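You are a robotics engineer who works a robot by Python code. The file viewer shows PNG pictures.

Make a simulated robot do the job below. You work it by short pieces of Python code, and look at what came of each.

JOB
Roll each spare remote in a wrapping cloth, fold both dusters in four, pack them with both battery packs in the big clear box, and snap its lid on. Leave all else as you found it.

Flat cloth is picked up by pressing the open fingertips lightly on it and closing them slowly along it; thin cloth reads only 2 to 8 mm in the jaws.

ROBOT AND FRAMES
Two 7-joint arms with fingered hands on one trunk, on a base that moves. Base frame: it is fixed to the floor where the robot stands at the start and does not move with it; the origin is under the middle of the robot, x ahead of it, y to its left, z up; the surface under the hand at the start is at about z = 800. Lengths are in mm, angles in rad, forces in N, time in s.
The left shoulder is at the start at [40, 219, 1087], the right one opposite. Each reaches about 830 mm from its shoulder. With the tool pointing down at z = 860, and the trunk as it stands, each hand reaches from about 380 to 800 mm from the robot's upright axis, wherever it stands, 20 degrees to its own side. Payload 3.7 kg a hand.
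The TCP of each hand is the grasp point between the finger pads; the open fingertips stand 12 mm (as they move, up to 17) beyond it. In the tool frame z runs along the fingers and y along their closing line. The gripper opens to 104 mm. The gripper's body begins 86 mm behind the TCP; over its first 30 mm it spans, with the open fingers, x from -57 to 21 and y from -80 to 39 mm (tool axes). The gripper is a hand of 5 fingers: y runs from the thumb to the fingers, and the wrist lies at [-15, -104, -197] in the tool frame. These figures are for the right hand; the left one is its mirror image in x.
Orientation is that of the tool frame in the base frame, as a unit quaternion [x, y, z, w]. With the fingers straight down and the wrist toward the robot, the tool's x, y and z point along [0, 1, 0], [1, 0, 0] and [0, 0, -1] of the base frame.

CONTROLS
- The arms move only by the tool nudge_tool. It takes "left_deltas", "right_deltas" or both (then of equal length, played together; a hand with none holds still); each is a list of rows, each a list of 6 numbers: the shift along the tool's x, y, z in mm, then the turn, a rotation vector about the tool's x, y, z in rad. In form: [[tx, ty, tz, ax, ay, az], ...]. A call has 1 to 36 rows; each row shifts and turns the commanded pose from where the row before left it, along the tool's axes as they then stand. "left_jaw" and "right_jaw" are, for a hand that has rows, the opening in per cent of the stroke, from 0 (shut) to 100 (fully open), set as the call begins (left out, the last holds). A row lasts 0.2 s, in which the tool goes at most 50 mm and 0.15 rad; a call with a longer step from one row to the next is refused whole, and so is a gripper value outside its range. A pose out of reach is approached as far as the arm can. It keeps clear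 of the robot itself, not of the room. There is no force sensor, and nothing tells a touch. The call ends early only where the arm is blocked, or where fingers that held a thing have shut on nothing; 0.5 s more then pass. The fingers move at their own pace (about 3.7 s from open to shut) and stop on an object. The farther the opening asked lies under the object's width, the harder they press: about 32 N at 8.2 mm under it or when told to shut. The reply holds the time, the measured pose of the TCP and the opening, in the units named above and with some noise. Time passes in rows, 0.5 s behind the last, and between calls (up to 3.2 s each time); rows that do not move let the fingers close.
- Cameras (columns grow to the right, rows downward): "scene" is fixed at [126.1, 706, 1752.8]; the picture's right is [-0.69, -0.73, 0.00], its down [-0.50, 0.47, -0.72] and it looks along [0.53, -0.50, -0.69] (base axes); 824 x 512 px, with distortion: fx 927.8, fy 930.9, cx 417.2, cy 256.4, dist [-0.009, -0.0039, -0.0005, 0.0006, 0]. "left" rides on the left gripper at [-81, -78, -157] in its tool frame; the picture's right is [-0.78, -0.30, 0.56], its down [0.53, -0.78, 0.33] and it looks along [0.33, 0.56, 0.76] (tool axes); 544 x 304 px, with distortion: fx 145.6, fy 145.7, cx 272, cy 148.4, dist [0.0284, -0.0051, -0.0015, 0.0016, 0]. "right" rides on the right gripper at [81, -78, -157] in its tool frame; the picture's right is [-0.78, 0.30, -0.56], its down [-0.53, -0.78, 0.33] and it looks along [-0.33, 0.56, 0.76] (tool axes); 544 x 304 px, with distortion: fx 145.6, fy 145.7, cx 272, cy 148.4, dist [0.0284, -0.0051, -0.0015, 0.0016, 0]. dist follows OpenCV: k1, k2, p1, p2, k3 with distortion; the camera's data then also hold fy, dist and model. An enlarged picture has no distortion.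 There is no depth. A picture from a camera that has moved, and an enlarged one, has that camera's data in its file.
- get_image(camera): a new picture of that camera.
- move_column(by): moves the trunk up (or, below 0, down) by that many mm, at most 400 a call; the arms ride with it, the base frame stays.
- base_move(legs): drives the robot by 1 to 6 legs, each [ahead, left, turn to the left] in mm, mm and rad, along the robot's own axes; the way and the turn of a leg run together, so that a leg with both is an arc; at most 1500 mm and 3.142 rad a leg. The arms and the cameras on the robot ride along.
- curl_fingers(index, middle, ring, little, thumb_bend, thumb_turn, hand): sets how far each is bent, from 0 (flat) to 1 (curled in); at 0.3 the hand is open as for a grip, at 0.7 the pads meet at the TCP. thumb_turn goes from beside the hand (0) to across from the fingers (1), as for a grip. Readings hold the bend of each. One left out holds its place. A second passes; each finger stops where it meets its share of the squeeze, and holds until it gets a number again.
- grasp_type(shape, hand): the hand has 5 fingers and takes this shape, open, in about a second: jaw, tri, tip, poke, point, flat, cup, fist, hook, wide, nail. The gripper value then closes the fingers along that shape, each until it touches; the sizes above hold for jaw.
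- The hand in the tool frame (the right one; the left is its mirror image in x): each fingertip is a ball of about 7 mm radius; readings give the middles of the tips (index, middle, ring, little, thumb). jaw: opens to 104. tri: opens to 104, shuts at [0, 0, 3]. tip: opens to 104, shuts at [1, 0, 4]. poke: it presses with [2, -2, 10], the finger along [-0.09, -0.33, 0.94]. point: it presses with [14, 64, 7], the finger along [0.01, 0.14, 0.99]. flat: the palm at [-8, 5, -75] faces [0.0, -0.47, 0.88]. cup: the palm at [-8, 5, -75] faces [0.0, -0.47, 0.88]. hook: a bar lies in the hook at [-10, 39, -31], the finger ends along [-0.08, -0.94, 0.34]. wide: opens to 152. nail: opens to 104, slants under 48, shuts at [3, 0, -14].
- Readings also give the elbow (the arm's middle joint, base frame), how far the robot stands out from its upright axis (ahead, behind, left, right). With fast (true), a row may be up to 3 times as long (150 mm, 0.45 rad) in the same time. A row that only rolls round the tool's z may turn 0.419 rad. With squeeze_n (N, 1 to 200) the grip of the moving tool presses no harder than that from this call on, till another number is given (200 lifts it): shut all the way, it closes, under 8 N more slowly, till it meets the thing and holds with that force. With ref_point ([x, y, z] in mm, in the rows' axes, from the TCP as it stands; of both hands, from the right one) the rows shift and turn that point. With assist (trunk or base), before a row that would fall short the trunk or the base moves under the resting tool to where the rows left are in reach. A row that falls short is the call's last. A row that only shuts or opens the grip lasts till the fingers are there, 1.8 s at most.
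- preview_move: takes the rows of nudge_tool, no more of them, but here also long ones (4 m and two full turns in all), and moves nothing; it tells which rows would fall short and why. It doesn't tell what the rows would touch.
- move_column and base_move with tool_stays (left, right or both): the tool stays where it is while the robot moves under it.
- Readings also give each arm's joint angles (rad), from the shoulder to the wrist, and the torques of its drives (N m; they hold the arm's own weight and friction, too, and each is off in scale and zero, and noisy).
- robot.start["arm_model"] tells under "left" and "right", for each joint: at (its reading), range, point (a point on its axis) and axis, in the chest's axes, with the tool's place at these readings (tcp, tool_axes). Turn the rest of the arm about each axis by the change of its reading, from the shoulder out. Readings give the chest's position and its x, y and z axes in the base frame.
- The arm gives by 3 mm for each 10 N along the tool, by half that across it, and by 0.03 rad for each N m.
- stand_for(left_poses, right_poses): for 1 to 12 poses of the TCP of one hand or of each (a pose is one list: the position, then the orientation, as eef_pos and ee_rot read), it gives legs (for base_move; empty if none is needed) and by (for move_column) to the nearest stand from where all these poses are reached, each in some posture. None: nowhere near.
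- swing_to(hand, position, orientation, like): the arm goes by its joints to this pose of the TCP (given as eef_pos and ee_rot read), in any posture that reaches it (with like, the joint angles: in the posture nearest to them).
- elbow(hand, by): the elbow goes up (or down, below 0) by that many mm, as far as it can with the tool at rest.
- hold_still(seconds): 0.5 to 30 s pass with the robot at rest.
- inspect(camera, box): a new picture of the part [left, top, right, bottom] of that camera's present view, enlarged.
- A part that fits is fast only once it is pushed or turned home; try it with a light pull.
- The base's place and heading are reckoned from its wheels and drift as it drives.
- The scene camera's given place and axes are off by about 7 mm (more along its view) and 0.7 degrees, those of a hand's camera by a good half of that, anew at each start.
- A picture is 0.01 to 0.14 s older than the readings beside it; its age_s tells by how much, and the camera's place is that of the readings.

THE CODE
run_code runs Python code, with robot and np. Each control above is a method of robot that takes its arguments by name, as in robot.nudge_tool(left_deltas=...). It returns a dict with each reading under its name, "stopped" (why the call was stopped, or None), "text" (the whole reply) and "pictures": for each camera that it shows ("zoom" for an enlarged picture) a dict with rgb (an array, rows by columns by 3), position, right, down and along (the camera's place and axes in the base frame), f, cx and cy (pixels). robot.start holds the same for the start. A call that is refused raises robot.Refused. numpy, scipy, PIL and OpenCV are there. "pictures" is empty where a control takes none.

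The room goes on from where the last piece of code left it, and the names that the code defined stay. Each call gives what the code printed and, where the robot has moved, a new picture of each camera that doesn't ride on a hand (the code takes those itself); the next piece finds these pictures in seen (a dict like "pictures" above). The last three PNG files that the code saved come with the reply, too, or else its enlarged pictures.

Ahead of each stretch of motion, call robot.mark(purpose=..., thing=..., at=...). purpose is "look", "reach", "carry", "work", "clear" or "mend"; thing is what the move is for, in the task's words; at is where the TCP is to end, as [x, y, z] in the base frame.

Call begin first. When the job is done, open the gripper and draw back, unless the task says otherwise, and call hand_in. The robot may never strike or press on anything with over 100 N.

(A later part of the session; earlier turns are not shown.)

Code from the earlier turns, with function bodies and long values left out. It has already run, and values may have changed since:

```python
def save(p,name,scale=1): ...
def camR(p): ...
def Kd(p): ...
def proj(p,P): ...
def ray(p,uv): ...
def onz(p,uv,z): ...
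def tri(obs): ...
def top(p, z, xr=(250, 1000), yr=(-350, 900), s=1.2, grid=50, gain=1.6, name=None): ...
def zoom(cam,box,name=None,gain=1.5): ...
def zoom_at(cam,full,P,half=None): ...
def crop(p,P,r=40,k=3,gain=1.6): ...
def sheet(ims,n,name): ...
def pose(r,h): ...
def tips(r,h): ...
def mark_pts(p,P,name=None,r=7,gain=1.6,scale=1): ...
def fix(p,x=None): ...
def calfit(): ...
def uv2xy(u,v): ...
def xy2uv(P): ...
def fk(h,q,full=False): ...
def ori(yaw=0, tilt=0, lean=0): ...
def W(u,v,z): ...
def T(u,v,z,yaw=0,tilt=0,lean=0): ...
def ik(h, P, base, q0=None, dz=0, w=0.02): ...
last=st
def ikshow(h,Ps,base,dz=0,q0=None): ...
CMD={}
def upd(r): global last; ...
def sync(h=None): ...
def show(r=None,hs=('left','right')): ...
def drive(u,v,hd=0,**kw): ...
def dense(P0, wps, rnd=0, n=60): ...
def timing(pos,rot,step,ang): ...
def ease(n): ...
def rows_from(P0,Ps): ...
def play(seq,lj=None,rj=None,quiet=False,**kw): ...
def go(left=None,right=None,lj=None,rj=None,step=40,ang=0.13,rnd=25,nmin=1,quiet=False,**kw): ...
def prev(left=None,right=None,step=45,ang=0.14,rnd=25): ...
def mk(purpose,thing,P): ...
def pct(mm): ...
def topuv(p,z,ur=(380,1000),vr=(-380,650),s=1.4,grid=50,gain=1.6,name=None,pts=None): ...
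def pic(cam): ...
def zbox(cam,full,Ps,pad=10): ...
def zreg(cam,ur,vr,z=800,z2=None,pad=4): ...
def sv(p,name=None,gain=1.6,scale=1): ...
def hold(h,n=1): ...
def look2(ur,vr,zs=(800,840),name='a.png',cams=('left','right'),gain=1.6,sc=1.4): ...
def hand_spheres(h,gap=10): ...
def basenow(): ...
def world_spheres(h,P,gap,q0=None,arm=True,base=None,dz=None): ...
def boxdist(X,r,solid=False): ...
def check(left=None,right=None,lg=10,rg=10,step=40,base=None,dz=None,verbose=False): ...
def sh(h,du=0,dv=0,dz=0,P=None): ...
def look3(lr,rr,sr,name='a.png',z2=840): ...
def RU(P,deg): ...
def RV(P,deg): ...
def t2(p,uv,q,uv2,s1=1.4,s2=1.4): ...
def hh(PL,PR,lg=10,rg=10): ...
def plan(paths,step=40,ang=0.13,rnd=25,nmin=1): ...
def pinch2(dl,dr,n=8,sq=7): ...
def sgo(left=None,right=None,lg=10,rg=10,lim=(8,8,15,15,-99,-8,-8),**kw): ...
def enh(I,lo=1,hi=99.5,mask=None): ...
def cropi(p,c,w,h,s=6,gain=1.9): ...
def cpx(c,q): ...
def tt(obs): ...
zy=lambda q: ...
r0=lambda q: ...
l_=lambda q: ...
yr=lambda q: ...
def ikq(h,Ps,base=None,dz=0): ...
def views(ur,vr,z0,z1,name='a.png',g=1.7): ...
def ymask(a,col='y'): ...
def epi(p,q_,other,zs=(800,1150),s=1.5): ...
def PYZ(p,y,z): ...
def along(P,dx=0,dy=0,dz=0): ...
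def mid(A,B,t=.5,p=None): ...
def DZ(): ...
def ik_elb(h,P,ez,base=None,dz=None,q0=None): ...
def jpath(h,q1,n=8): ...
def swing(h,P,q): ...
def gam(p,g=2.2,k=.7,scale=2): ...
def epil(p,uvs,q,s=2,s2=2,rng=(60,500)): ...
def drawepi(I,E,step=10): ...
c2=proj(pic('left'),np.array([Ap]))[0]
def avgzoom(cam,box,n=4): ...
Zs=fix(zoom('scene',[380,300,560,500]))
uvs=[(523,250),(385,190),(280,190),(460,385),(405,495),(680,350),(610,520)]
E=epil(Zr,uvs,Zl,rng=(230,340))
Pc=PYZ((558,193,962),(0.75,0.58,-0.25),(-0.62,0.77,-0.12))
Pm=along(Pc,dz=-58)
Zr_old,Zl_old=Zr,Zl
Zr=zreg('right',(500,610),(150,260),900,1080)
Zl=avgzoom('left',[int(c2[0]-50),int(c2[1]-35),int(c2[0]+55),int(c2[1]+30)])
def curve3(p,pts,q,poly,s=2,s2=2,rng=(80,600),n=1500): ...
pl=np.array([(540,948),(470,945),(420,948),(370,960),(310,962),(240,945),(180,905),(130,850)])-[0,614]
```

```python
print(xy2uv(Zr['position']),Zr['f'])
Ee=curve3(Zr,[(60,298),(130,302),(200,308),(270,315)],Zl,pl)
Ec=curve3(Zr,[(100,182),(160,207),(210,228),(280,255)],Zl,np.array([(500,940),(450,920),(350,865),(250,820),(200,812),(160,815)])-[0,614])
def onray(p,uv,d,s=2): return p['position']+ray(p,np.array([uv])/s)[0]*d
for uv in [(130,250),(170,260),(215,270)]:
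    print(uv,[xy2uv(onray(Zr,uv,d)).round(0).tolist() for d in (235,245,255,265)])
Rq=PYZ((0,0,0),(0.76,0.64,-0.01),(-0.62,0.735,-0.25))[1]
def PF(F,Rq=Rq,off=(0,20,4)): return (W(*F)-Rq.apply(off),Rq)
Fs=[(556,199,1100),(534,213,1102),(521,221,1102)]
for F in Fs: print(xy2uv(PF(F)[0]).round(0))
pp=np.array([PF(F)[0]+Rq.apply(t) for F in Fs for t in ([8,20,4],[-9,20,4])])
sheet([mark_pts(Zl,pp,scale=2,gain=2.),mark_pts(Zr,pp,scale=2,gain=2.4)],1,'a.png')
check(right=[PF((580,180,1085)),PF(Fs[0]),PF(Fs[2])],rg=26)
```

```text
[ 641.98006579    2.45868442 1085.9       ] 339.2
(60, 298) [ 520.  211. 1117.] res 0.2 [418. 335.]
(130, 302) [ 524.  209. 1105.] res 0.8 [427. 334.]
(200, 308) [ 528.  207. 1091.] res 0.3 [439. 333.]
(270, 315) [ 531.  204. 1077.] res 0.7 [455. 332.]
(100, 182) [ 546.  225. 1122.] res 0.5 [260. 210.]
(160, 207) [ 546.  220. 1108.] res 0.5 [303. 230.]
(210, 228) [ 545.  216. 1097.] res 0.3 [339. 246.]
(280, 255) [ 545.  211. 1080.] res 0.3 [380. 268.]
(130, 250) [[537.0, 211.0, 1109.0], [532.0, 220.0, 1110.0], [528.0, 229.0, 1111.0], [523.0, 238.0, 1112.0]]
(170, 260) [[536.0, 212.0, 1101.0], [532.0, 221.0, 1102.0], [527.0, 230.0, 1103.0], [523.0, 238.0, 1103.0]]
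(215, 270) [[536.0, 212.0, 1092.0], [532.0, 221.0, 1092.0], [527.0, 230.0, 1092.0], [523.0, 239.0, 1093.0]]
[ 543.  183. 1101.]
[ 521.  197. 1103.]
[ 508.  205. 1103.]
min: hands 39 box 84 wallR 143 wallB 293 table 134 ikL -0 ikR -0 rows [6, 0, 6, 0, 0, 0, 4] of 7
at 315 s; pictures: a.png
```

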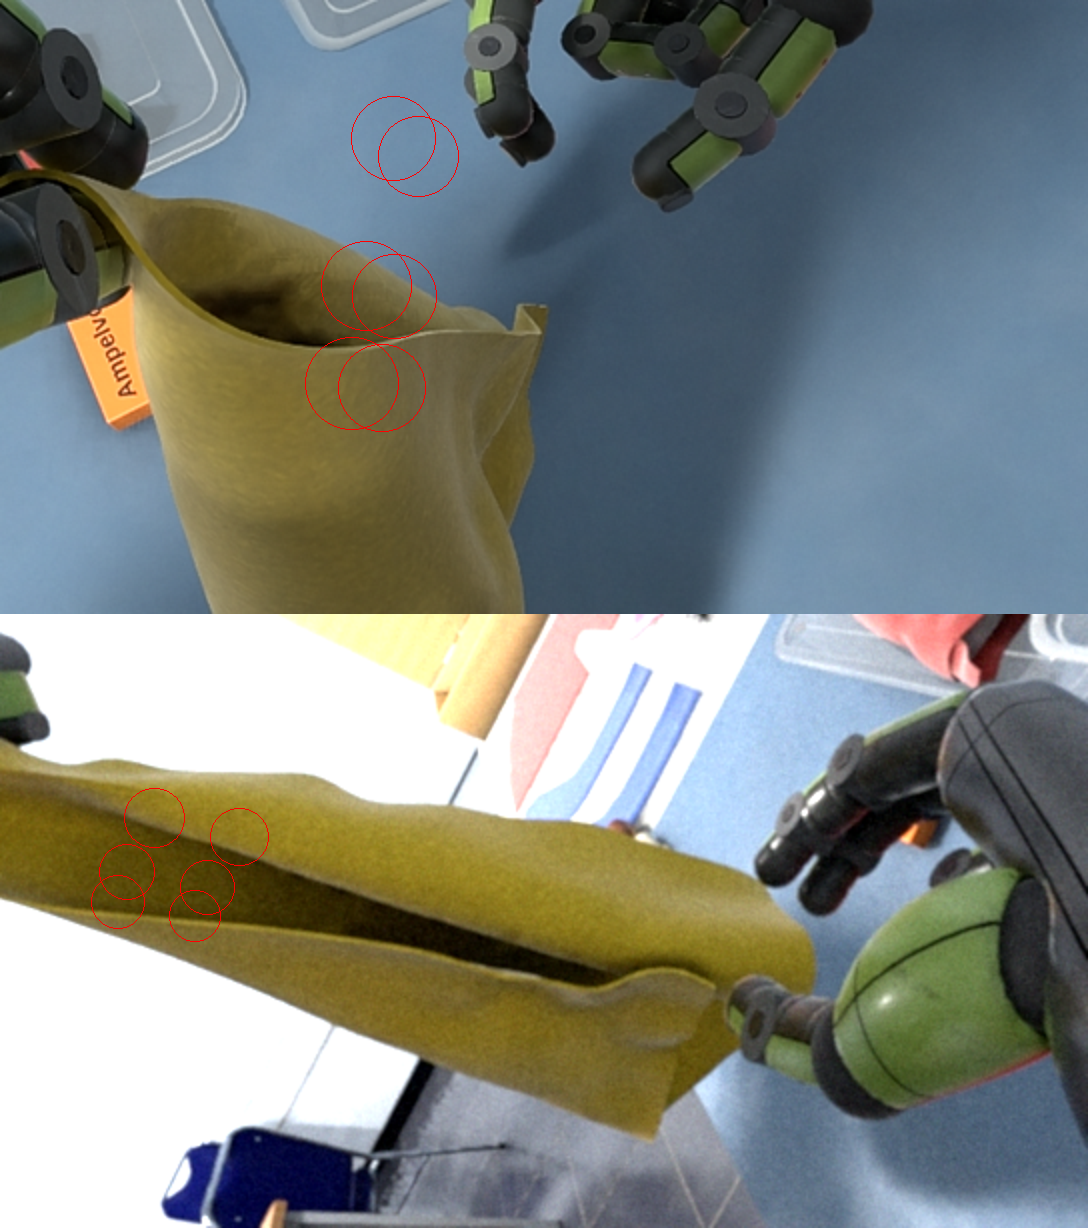

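```python
Fs=[(575,168,1080),(548,192,1101),(535,212,1102),(520,225,1102)]
sgo(right=[PF(F) for F in Fs],rg=26,step=20,rnd=8,lim=(8,8,20,15,-99,-8,-8))
Zr=zreg('right',(490,600),(160,260),930,1140); Zl=avgzoom('left',[int(c2[0]-60),int(c2[1]-40),int(c2[0]+70),int(c2[1]+45)],2)
sheet([gam(Zr,2.4,.9),gam(Zl,2,.9)],1,'a.png')
```

```text
min: hands 37 box 85 wallR 139 wallB 294 table 134 ikL -0 ikR -0 rows [6, 0, 3, 0, 0, 0, 4] of 7
t 317.6 stopped None
  right [ 506.5  210.4 1102.6] err [-0.6  1.3 -0.6] [-0.1 -0.1 -0. ] gap 27.4 elb [ 335. -173. 1027.] q [0.77, 0.32, -0.65, 1.6, 1.77, -1.09, 0.51]
at 320 s; pictures: scene, a.png
```

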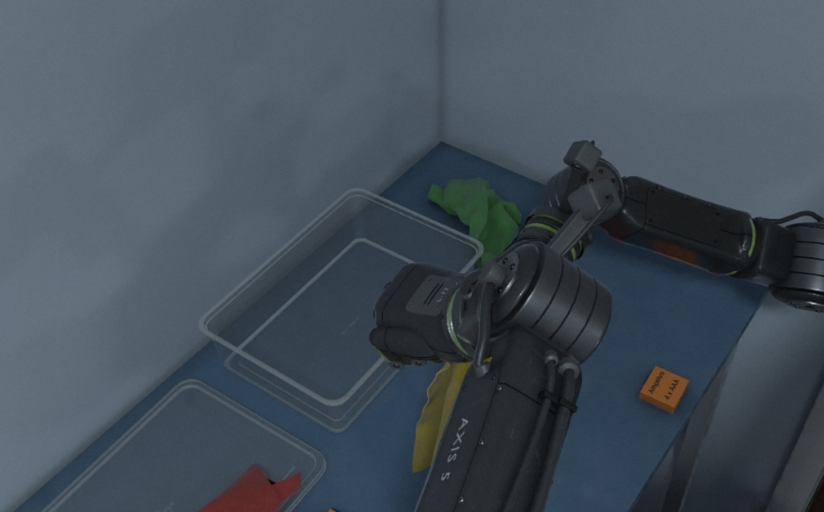

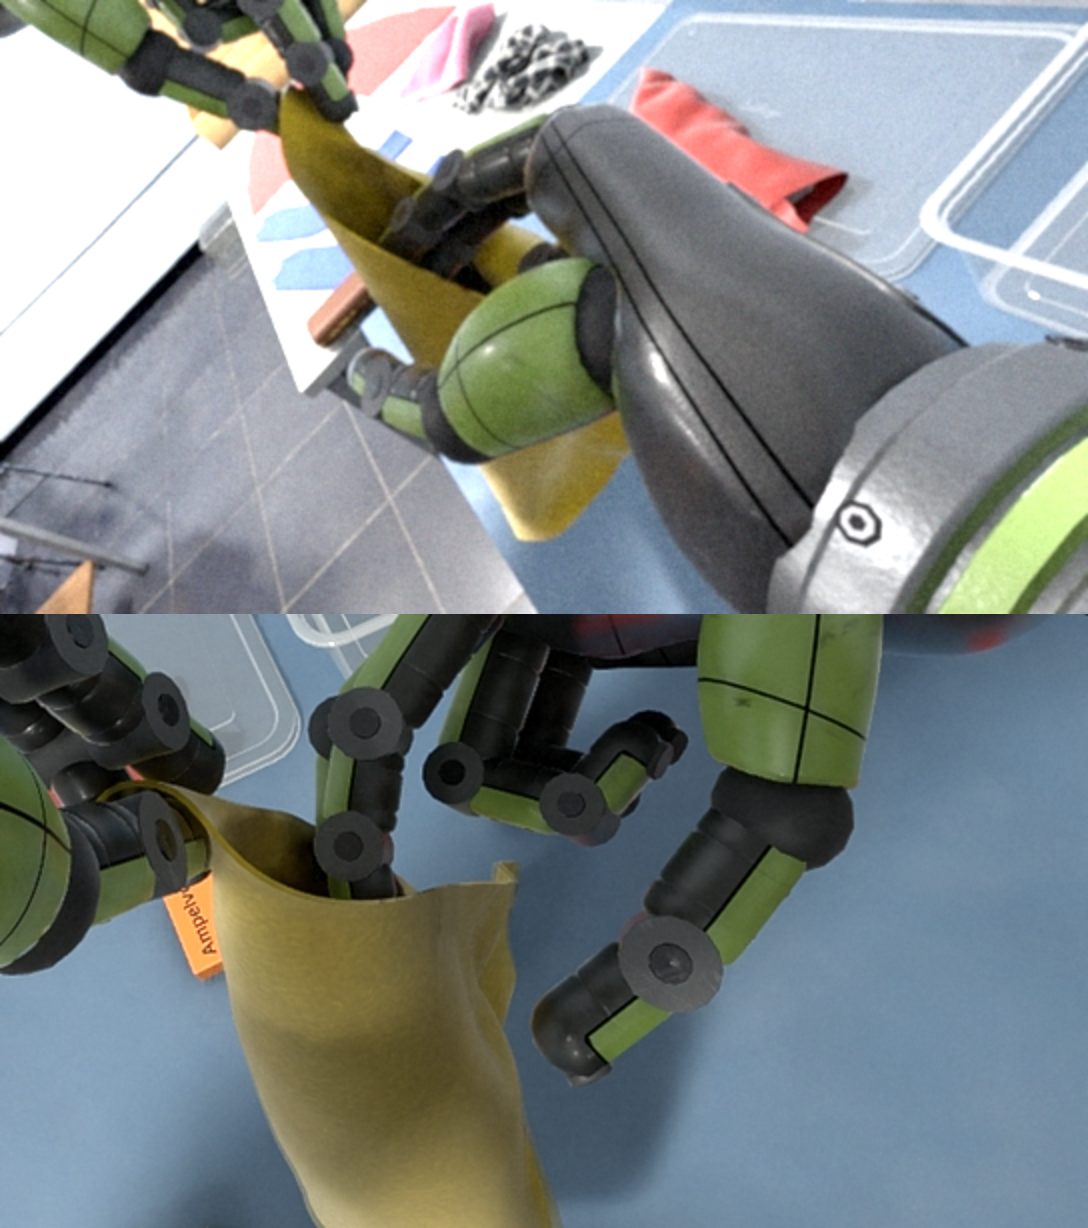

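```python
Fs=[((521,213,1060),18),((528,202,1020),16),((535,196,990),15),((541,194,974),15)]
sgo(right=[PF(F,off=(0,y,4)) for F,y in Fs],rj=pct(16),rg=20,step=14,rnd=10,lim=(8,8,20,15,-99,-8,-8))
Zr=zreg('right',(490,600),(150,240),900,1040); Zl=avgzoom('left',[int(c2[0]-45),int(c2[1]-25),int(c2[0]+45),int(c2[1]+35)],2)
sheet([gam(Zr,2.4,.9),gam(Zl,2,.9)],1,'a.png')
```

```text
min: hands 54 box 123 wallR 142 wallB 346 table 136 ikL -0 ikR -0 rows [0, 4, 1, 4, 4, 0, 3] of 5
t 327.0 stopped None
  right [532.3 181.9 974.1] err [ 0.3  0.5 -1.1] [-0.1 -0.1 -0. ] gap 14.8 elb [ 309. -158.  997.] q [0.64, 0.27, -0.61, 1.26, 1.84, -1.17, 0.06]
at 328 s; pictures: scene, a.png
```

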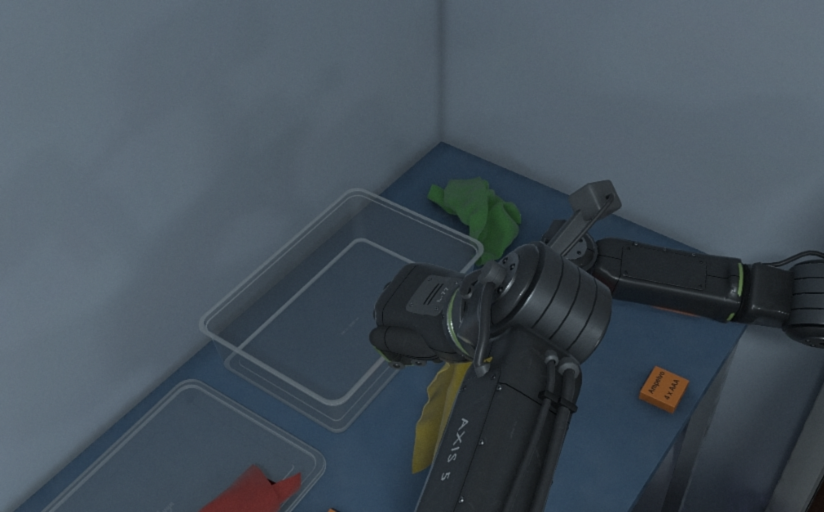

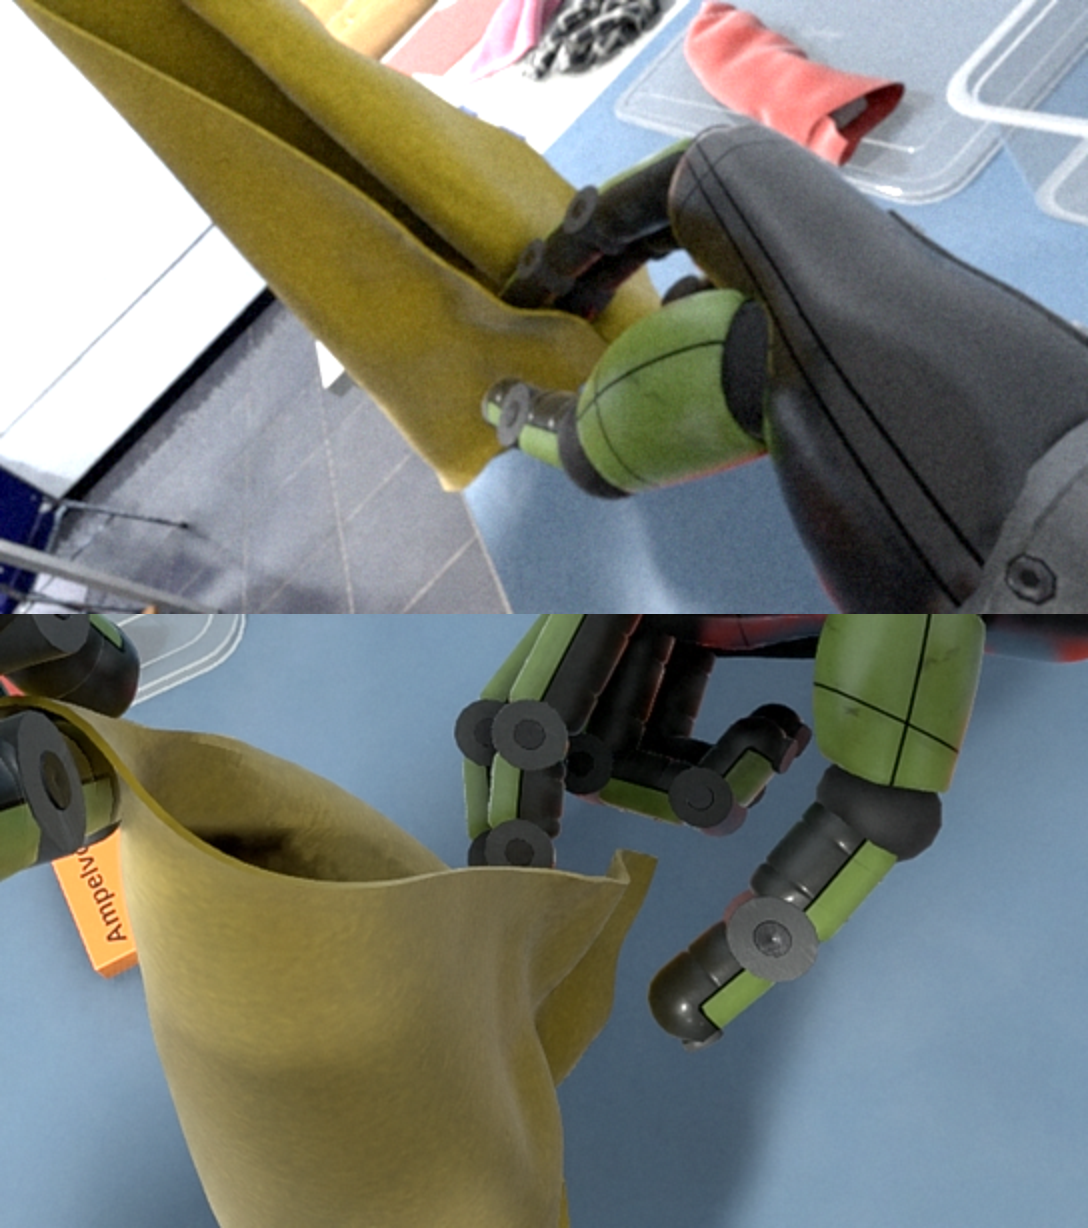

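```python
for q in [(657,857),(618,852),(625,880),(610,1010)]: print(q,[xy2uv(onz(Zl,np.array([(q[0],q[1]-614)])/2,z)[0]).round(0).tolist() for z in (945,958,975,995)])
print([xy2uv(t).round(0).tolist() for t in tips(last,'right')])
curve3(Zr,[(590,325),(560,313),(510,308),(470,280)],Zl,np.array([(657,857),(618,852),(625,880),(540,868),(450,870)])-[0,614])
```

```text
(657, 857) [[559.0, 160.0, 945.0], [556.0, 162.0, 958.0], [551.0, 164.0, 975.0], [546.0, 167.0, 995.0]]
(618, 852) [[564.0, 167.0, 945.0], [560.0, 169.0, 958.0], [555.0, 171.0, 975.0], [549.0, 173.0, 995.0]]
(625, 880) [[557.0, 169.0, 945.0], [554.0, 170.0, 958.0], [549.0, 172.0, 975.0], [544.0, 175.0, 995.0]]
(610, 1010) [[532.0, 186.0, 945.0], [530.0, 187.0, 958.0], [526.0, 188.0, 975.0], [522.0, 189.0, 995.0]]
[[540.0, 197.0, 981.0], [543.0, 193.0, 964.0], [565.0, 132.0, 964.0], [570.0, 124.0, 954.0], [519.0, 174.0, 973.0]]
(590, 325) [552. 166. 976.] res 0.2 [647. 242.]
(560, 313) [549. 167. 987.] res 0.0 [651. 242.]
(510, 308) [ 541.  167. 1000.] res 20.7 [657. 243.]
(470, 280) [ 539.  169. 1014.] res 8.1 [657. 243.]
at 328 s; pictures: none, as the robot has not moved
```

```python
Pc=along(CMD['right'],dx=-6,dy=-3,dz=-8)
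play({'right':[mid(CMD['right'],Pc,.5),Pc]},quiet=True)
pinch2(None,(0,0,0),n=3,sq=7)
Zr=zreg('right',(490,600),(150,240),900,1040); Zl=avgzoom('left',[int(c2[0]-45),int(c2[1]-25),int(c2[0]+45),int(c2[1]+35)],2)
sheet([gam(Zr,2.4,.9),gam(Zl,2,.9)],1,'a.png')
```

```text
t 330.9 stopped None
  right [535.7 173.6 970.6] err [ 0.1  1.3 -0.8] [-0.1 -0.1 -0. ] gap 0.0 elb [ 309. -160.  998.] q [0.64, 0.28, -0.6, 1.24, 1.86, -1.19, 0.04]
right sep [10. 13.] [[9.3, 2.2, 4.5], [-8.4, 5.2, 5.1], [-1.2, -7.8, 3.3]]
at 334 s; pictures: scene, a.png
```

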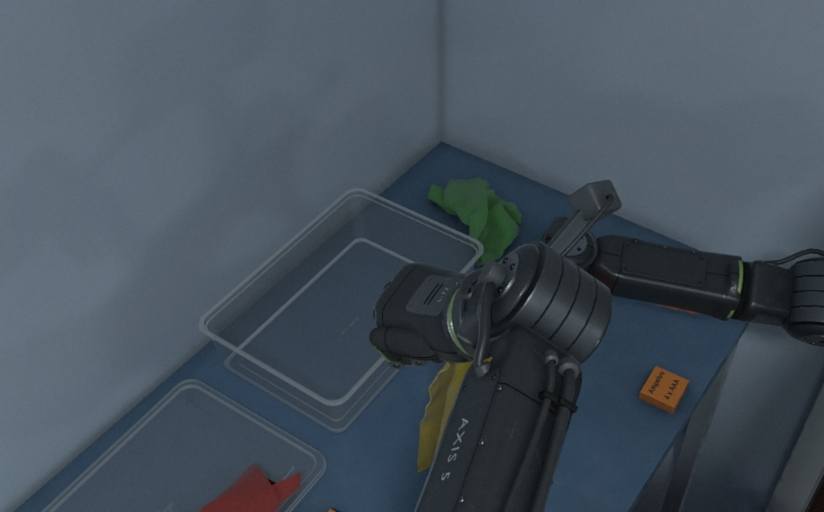

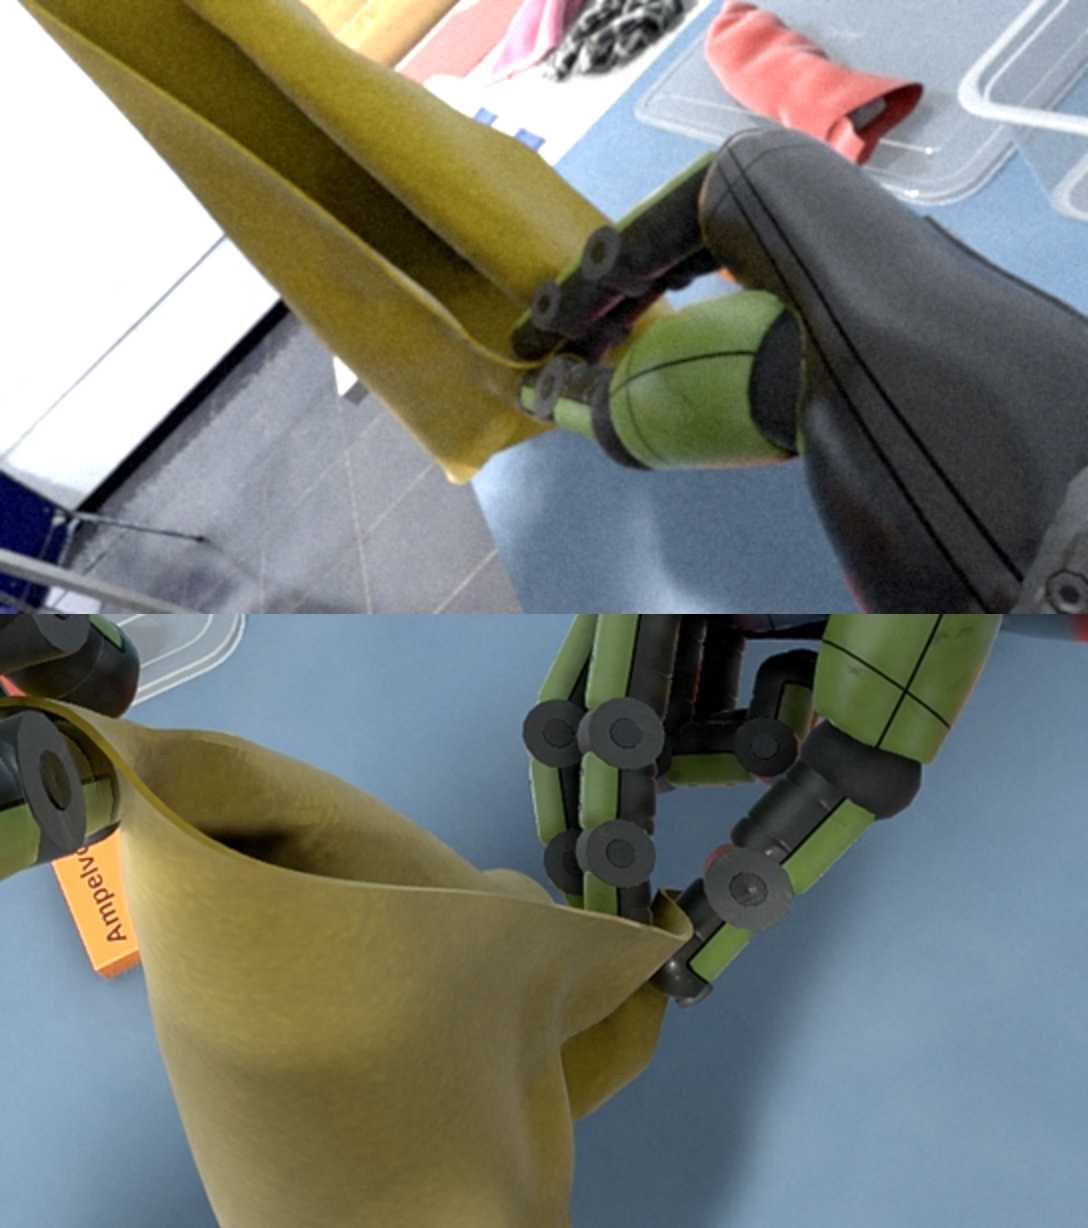

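```python
def pair(u,vc,z,w,tilt=0,ln=12,yaw=0): return RU(T(u,vc+w/2,z,-yaw,tilt),-ln),RU(T(u,vc-w/2,z,yaw,tilt),ln)
PL,PR=pair(480,155,1062,208,0,14)
Lw=[mid(CMD['left'],PL,.33),mid(CMD['left'],PL,.66),PL]
Rw=[mid(CMD['right'],PR,.33,(520,115,985)),mid(CMD['right'],PR,.66,(500,68,1015)),PR]
print([round(np.linalg.norm(a[0]-b[0])) for a,b in zip(Lw,Rw)])
P2=[pair(520,155,1020,208,5,14),pair(615,155,915,208,0,14),pair(570,155,890,208,25,14),pair(520,155,830,208,42,14)]
check(left=Lw+[p[0] for p in P2],right=Rw+[p[1] for p in P2],verbose=True)
ikq('right',Rw+[p[1] for p in P2],dz=DZ()); ikq('left',Lw+[p[0] for p in P2],dz=DZ())
```

```text
[198, 204, 208]
[[171. 125. 141. 352. 138.  -0.  -0.]
 [167. 137. 117. 361. 149.  -0.  -0.]
 [166. 151.  92. 370. 162.  -0.  -0.]
 [166. 163.  70. 379. 177.  -0.  -0.]
 [165. 178.  54. 390. 194.  -0.  -0.]
 [167. 195.  41. 401. 213.  -0.  -0.]
 [158. 213.  33. 412. 231.  -0.  -0.]
 [138. 232.  33. 422. 248.  -0.  -0.]
 [116. 251.  39. 432. 263.  -0.  -0.]
 [ 96. 268.  50. 442. 277.  -0.  -0.]
 [ 82. 262.  58. 437. 272.  -0.  -0.]
 [ 80. 225.  55. 412. 243.  -0.  -0.]
 [ 80. 187.  58. 386. 215.  -0.  -0.]
 [ 81. 149.  64. 359. 187.  -0.  -0.]
 [ 82. 111.  74. 333. 159.  -0.  -0.]
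 [ 79.  96.  75. 328. 133.  -0.  -0.]
 [ 73. 108.  69. 346. 121.  -0.  -0.]
 [ 66. 122.  67. 364. 110.  -0.  -0.]
 [ 58. 138.  68. 383.  91.  -0.  -0.]
 [ 49. 159.  72. 407.  62.  -0.  -0.]
 [ 42. 184.  77. 425.  39.  -0.  -0.]
 [ 38. 195.  81. 433.  27.  -0.  -0.]]
min: hands 38 box 96 wallR 33 wallB 328 table 27 ikL -0 ikR -0 rows [21, 15, 7, 15, 21, 16, 19] of 22
[520. 115. 985.] err 0.0 [0.59, 0.52, -0.6, 1.72, 1.44, -1.11, 0.5] elb [ 279. -236. 1009.] wr [ 513.  -80. 1094.]
[ 500.   68. 1015.] err 0.0 [0.63, 0.64, -0.59, 2.11, 1.02, -1.34, 0.94] elb [ 276. -270. 1033.] wr [ 441.  -74. 1177.]
[ 480.   51. 1062.] err 0.0 [0.89, 0.54, -0.76, 2.33, 0.73, -1.86, 1.25] elb [ 335. -240. 1071.] wr [ 376.  -11. 1250.]
[ 520.   51. 1020.] err 0.0 [0.8, 0.58, -0.84, 2.24, 0.53, -1.65, 1.19] elb [ 315. -250. 1054.] wr [ 399.   -9. 1198.]
[615.  51. 915.] err 0.0 [0.77, 0.49, -0.9, 1.71, 0.53, -1.26, 0.98] elb [ 319. -224. 1037.] wr [ 511.  -11. 1103.]
[570.  51. 890.] err 0.0 [0.39, 0.53, -0.93, 1.98, -0.25, -1.08, 1.31] elb [ 228. -236.  979.] wr [ 392.    4. 1017.]
[520.  51. 830.] err 0.0 [0.18, 0.53, -1.11, 1.83, -1.03, -1.02, 1.86] elb [ 169. -233.  957.] wr [310.  18. 901.]
[ 524.  253. 1128.] err 0.0 [1.67, 0.92, -1.41, 2.21, 1.13, -1.33, 1.43] elb [ 315.  590. 1259.] wr [ 408.  316. 1308.]
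[ 502.  256. 1095.] err 0.0 [1.62, 0.96, -1.44, 2.29, 1.08, -1.32, 1.48] elb [ 307.  597. 1247.] wr [ 392.  318. 1280.]
[ 480.  259. 1062.] err 0.0 [1.55, 0.99, -1.49, 2.36, 1.0, -1.3, 1.52] elb [ 298.  604. 1233.] wr [ 376.  321. 1250.]
[ 520.  259. 1020.] err 0.0 [1.43, 0.96, -1.55, 2.27, 0.75, -1.2, 1.55] elb [ 306.  597. 1208.] wr [ 399.  319. 1198.]
[615. 259. 915.] err 0.0 [1.3, 0.76, -1.63, 1.74, 0.78, -0.89, 1.35] elb [ 343.  553. 1168.] wr [ 511.  321. 1103.]
[570. 259. 890.] err 0.0 [0.92, 0.83, -1.58, 2.01, -0.2, -1.08, 1.87] elb [ 291.  570. 1097.] wr [ 392.  306. 1017.]
[520. 259. 830.] err 0.0 [0.66, 0.73, -1.72, 1.87, -0.86, -1.31, 2.22] elb [ 259.  547. 1037.] wr [310. 292. 901.]
at 334 s; pictures: none, as the robot has not moved
```

```python
PL,PR=pair(480,165,1060,208,0,12)
Lw=[mid(CMD['left'],PL,.33,(524,268,1125)),mid(CMD['left'],PL,.66,(502,275,1090)),PL]
Rw=[mid(CMD['right'],PR,.33,(520,128,985)),mid(CMD['right'],PR,.66,(500,84,1015)),PR]
print([round(np.linalg.norm(a[0]-b[0])) for a,b in zip(Lw,Rw)])
mk('work','yellow duster',PL)
sgo(left=Lw,right=Rw,step=22,ang=.11,lim=(8,8,25,15,-99,-8,-8))
o=views((420,560),(20,310),810,1075)
for h in ('left','right'): print(np.array(last[h+'_fingertips'])[[0,1,4]].tolist())
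```

```text
[198, 205, 208]
min: hands 71 box 125 wallR 45 wallB 352 table 138 ikL -0 ikR -0 rows [11, 0, 7, 0, 0, 9, 2] of 12
t 338.1 stopped None
  left [ 479.5  268.6 1060.1] err [-0.5 -0.4  0.1] [-0.1 -0.5 -0.1] gap 0.0 elb [ 297.  609. 1234.] q [1.55, 0.99, -1.49, 2.38, 0.99, -1.33, 1.52]
  right [ 479.8   61.5 1060.1] err [-0.2  0.5  0.1] [-0.1 -0.2 -0.1] gap 0.0 elb [ 350. -248. 1105.] q [1.02, 0.6, -0.92, 2.34, 0.76, -1.82, 1.36]
[[-9.1, 3.4, 3.7], [9.0, 1.9, 3.8], [-0.3, -7.5, 4.0]]
[[9.3, 2.2, 4.5], [-8.5, 5.1, 6.1], [-1.2, -7.8, 3.3]]
at 342 s; pictures: scene, a.png
```

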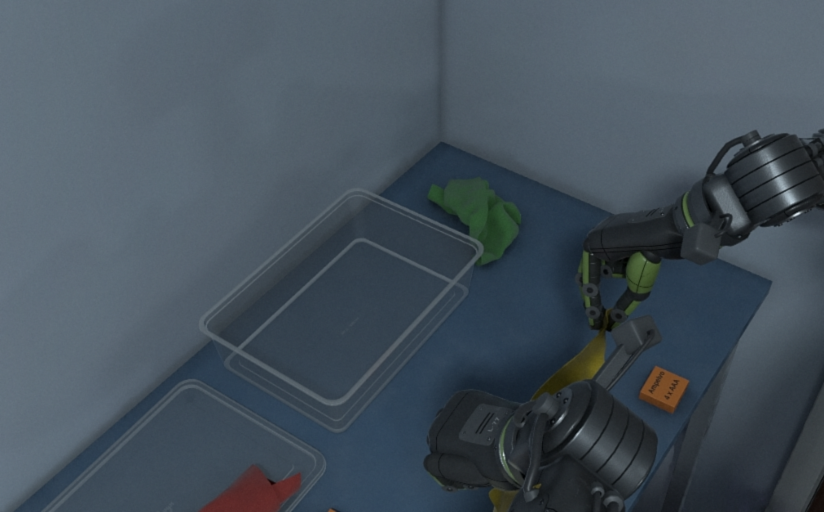

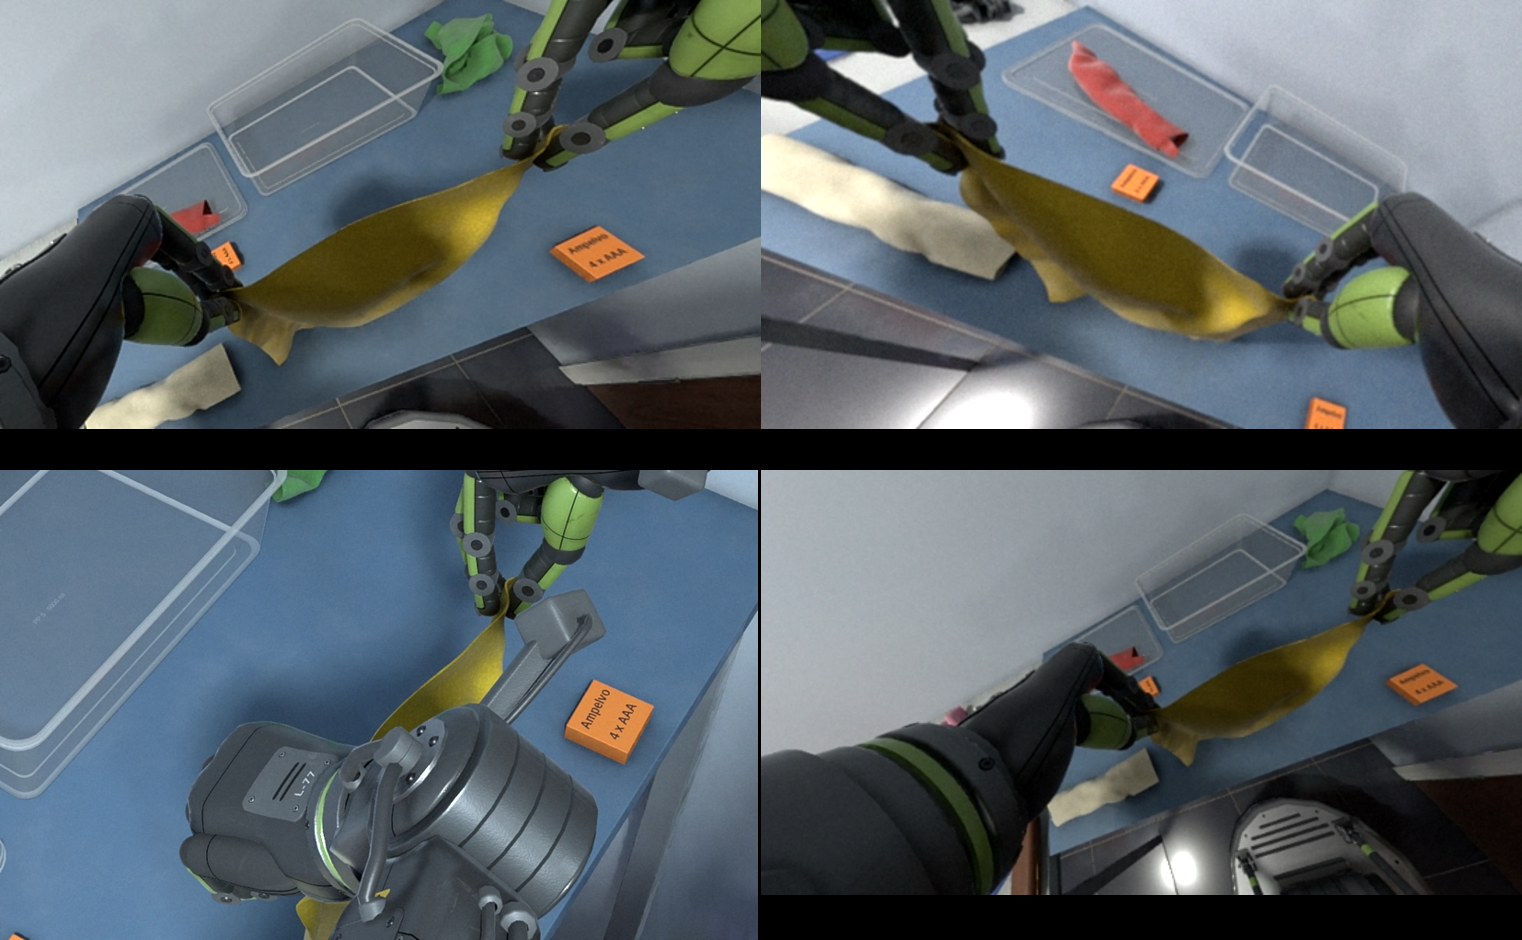

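```python
P2=[pair(470,165,1034,220,0,12),pair(515,165,1012,220,0,12),pair(618,165,918,220,0,12)]
mk('work','yellow duster, first fold',P2[-1][0])
sgo(left=[p[0] for p in P2],right=[p[1] for p in P2],step=18,rnd=12,lim=(8,8,25,15,-99,-8,-8))
o=views((440,660),(20,310),800,920)
sheet([topuv(o['l'],803,(420,700),(0,330),s=2.2,grid=20),topuv(o['r'],803,(420,700),(0,330),s=2.2,grid=20)],2,'b.png')
for h in ('left','right'): print(np.array(last[h+'_fingertips'])[[0,1,4]].tolist())
```

```text
min: hands 79 box 86 wallR 55 wallB 312 table 144 ikL -0 ikR -0 rows [0, 6, 1, 6, 6, 4, 4] of 7
t 345.8 stopped None
  left [617.6 273.6 918.4] err [-0.4 -1.4  0.4] [ 0.1 -0.4  0.1] gap 0.0 elb [ 340.  562. 1174.] q [1.32, 0.77, -1.64, 1.76, 0.79, -0.91, 1.32]
  right [617.9  55.9 918. ] err [-0.1  0.9  0. ] [-0.2 -0.1 -0.4] gap 0.0 elb [ 336. -232. 1063.] q [0.88, 0.54, -1.04, 1.73, 0.56, -1.25, 1.08]
[[-9.1, 3.4, 3.7], [9.0, 1.9, 3.8], [-0.3, -7.5, 4.0]]
[[9.3, 2.2, 4.5], [-8.5, 5.1, 6.1], [-1.2, -7.8, 3.3]]
at 350 s; pictures: scene, a.png, b.png
```

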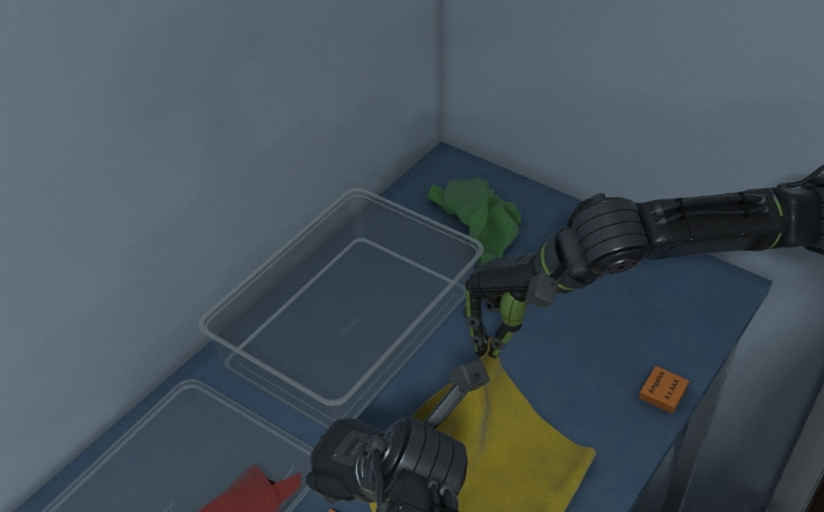

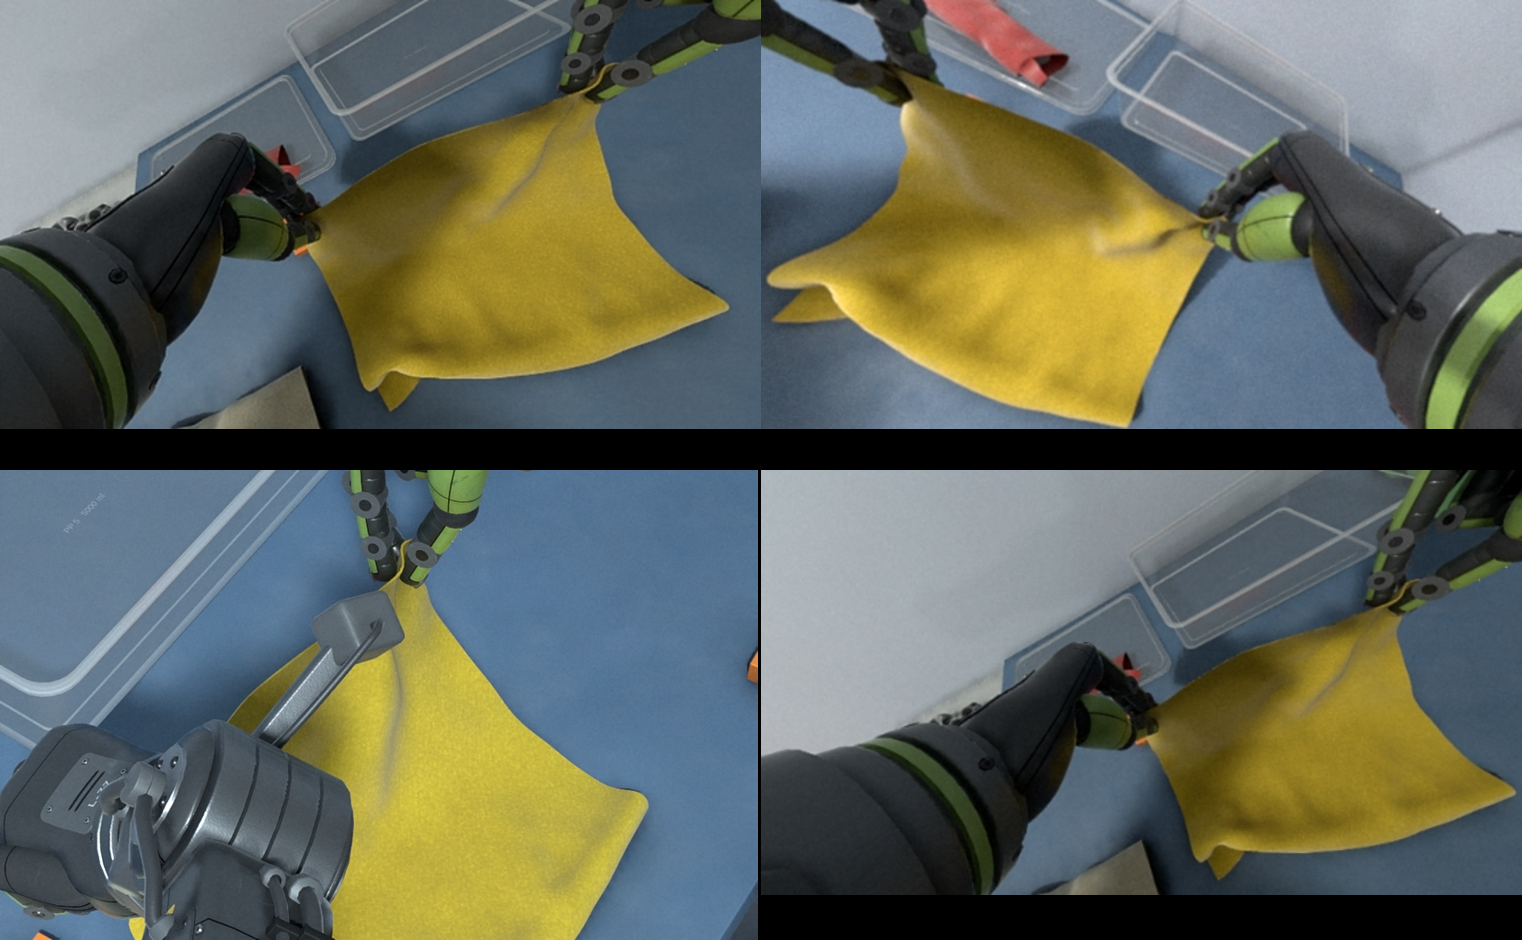

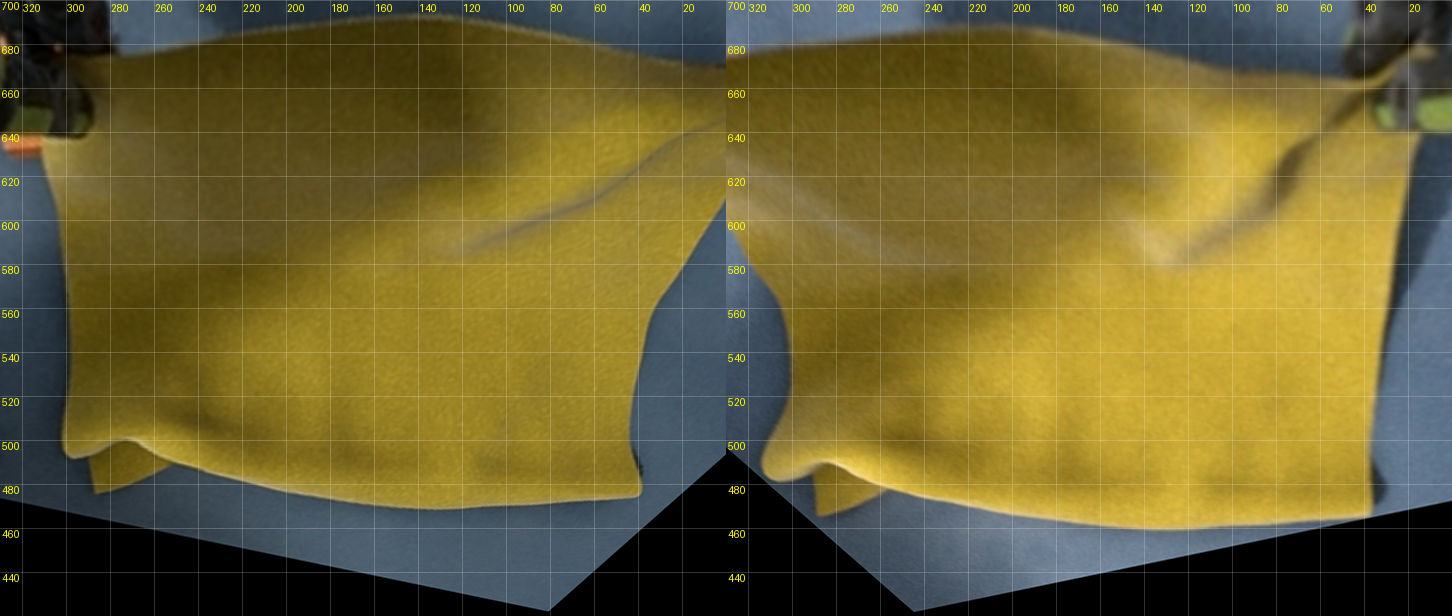

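```python
P2=[pair(560,165,1020,224,-3,12),pair(480,165,1085,227,-8,12),pair(445,165,1078,227,-10,12)]
mk('mend','yellow duster, tucked hem',P2[-1][0])
sgo(left=[p[0] for p in P2],right=[p[1] for p in P2],step=25,rnd=20,lim=(8,8,25,15,-99,-8,-8))
Zl=zreg('left',(400,520),(20,310),800,1000); Zr=zreg('right',(400,520),(20,310),800,1000); Zs=zreg('scene',(400,520),(20,310),800,1080)
sheet([gam(Zl,1.8,.9,1.5),gam(Zr,1.8,.9,1.5),sv(Zs)],2,'a.png')
```

```text
min: hands 84 box 102 wallR 63 wallB 321 table 161 ikL -0 ikR -0 rows [0, 0, 7, 0, 0, 2, 5] of 8
t 354.4 stopped None
  left [ 445.5  278.7 1078. ] err [0.5 0.2 0. ] [ 0.  -0.5 -0. ] gap 0.0 elb [ 285.  617. 1253.] q [1.66, 1.03, -1.47, 2.36, 1.32, -1.36, 1.41]
  right [ 445.5   52.3 1077.3] err [ 0.5  0.8 -0.7] [-0.2 -0.3  0.2] gap 0.0 elb [ 358. -274. 1166.] q [1.26, 0.7, -1.03, 2.33, 1.14, -1.76, 1.49]
at 356 s; pictures: scene, a.png
```

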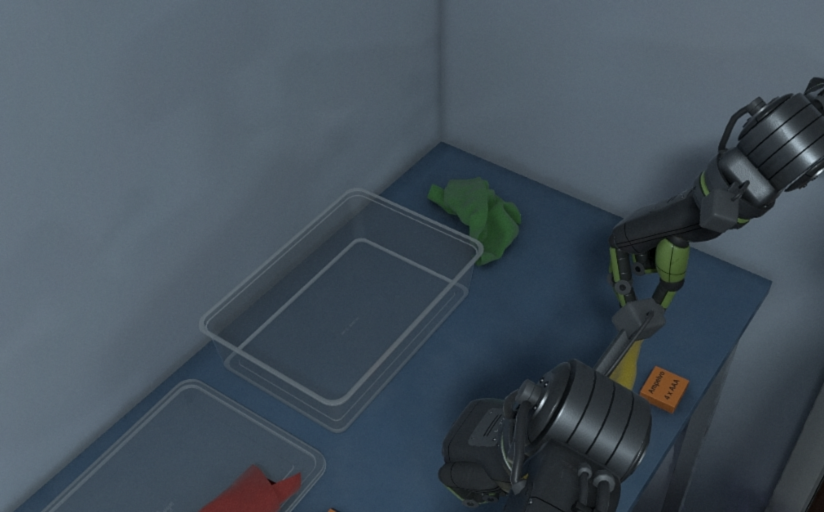

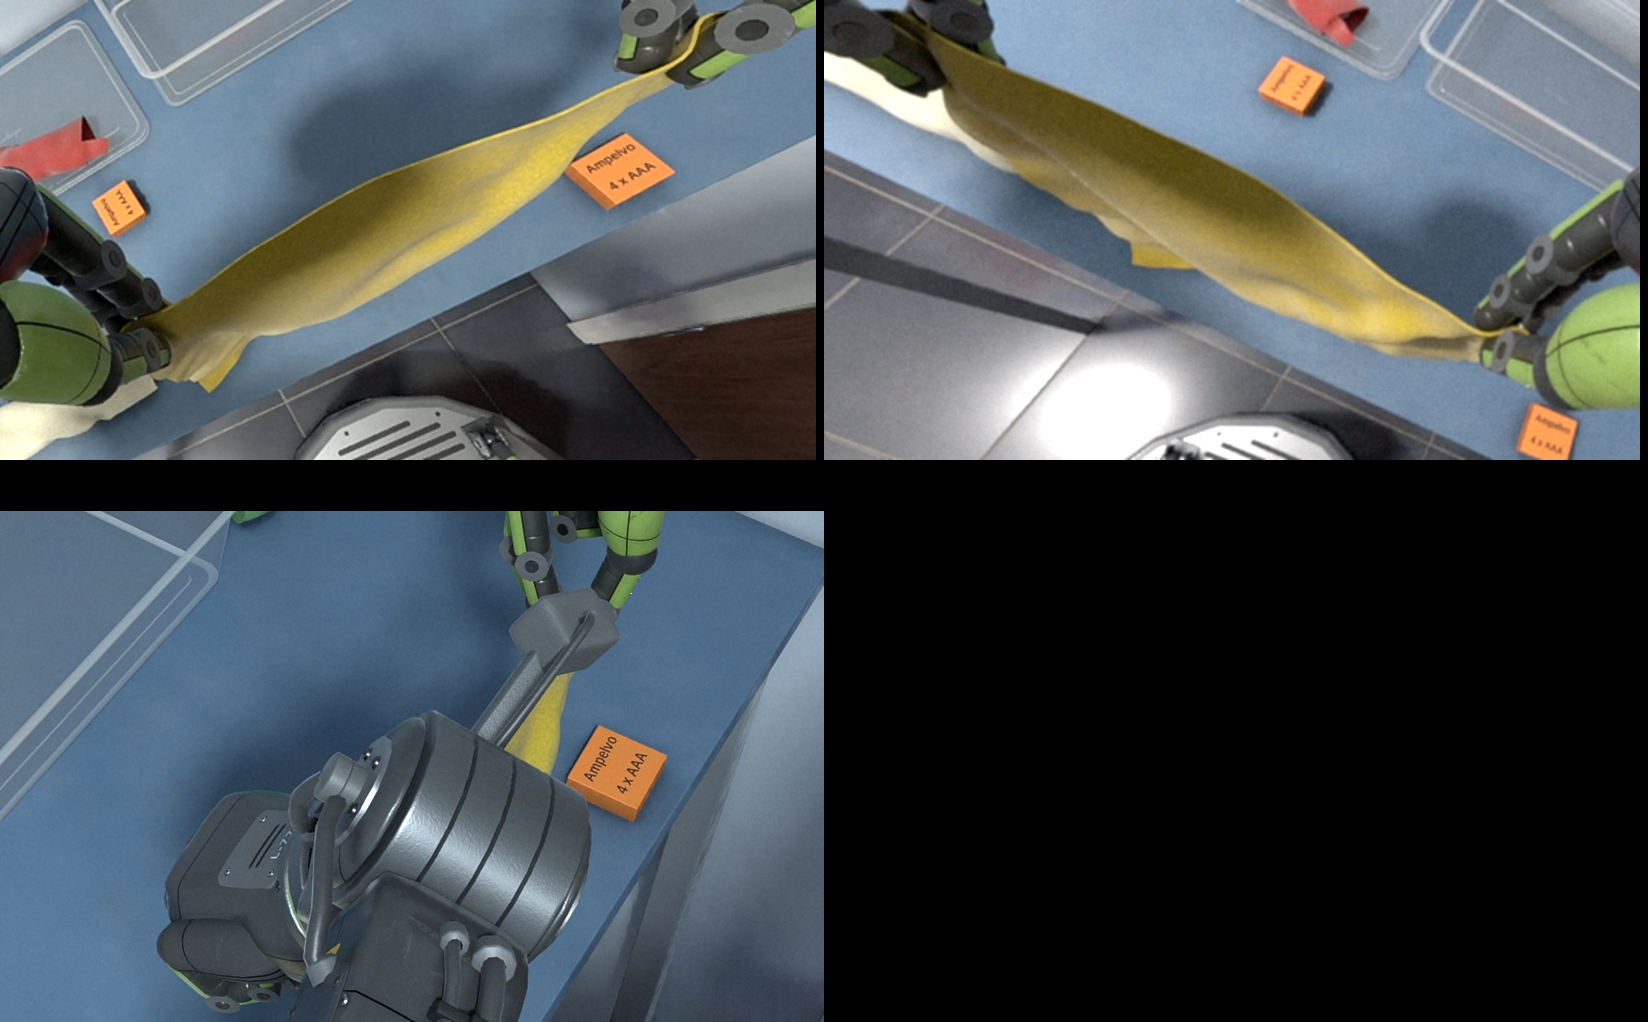

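```python
print(t2(Zl,(211,392),Zr,(1131-824,266),1.5,1.5))
for z in (803,820,840): print(z,xy2uv(onz(Zl,np.array([(211,392)])/1.5,z)[0]).round(0),xy2uv(onz(Zr,np.array([(1131-824,266)])/1.5,z)[0]).round(0))
Cc=W(440,280,815)
a=proj(pic('left'),np.array([Cc]))[0]; b=proj(pic('right'),np.array([Cc]))[0]
z1=zoom('left',[int(a[0]-30),int(a[1]-25),int(a[0]+60),int(a[1]+20)]); z2=zoom('right',[int(b[0]-45),int(b[1]-30),int(b[0]+45),int(b[1]+20)])
sheet([gam(z1,1.8,.9,1.5),gam(z2,1.8,.9,1.5)],2,'a.png')
```

```text
(array([422., 297., 828.]), np.float64(6.9))
803 [431. 302. 803.] [417. 308. 803.]
820 [430. 299. 820.] [416. 300. 820.]
840 [428. 296. 840.] [415. 291. 840.]
at 356 s; pictures: a.png
```

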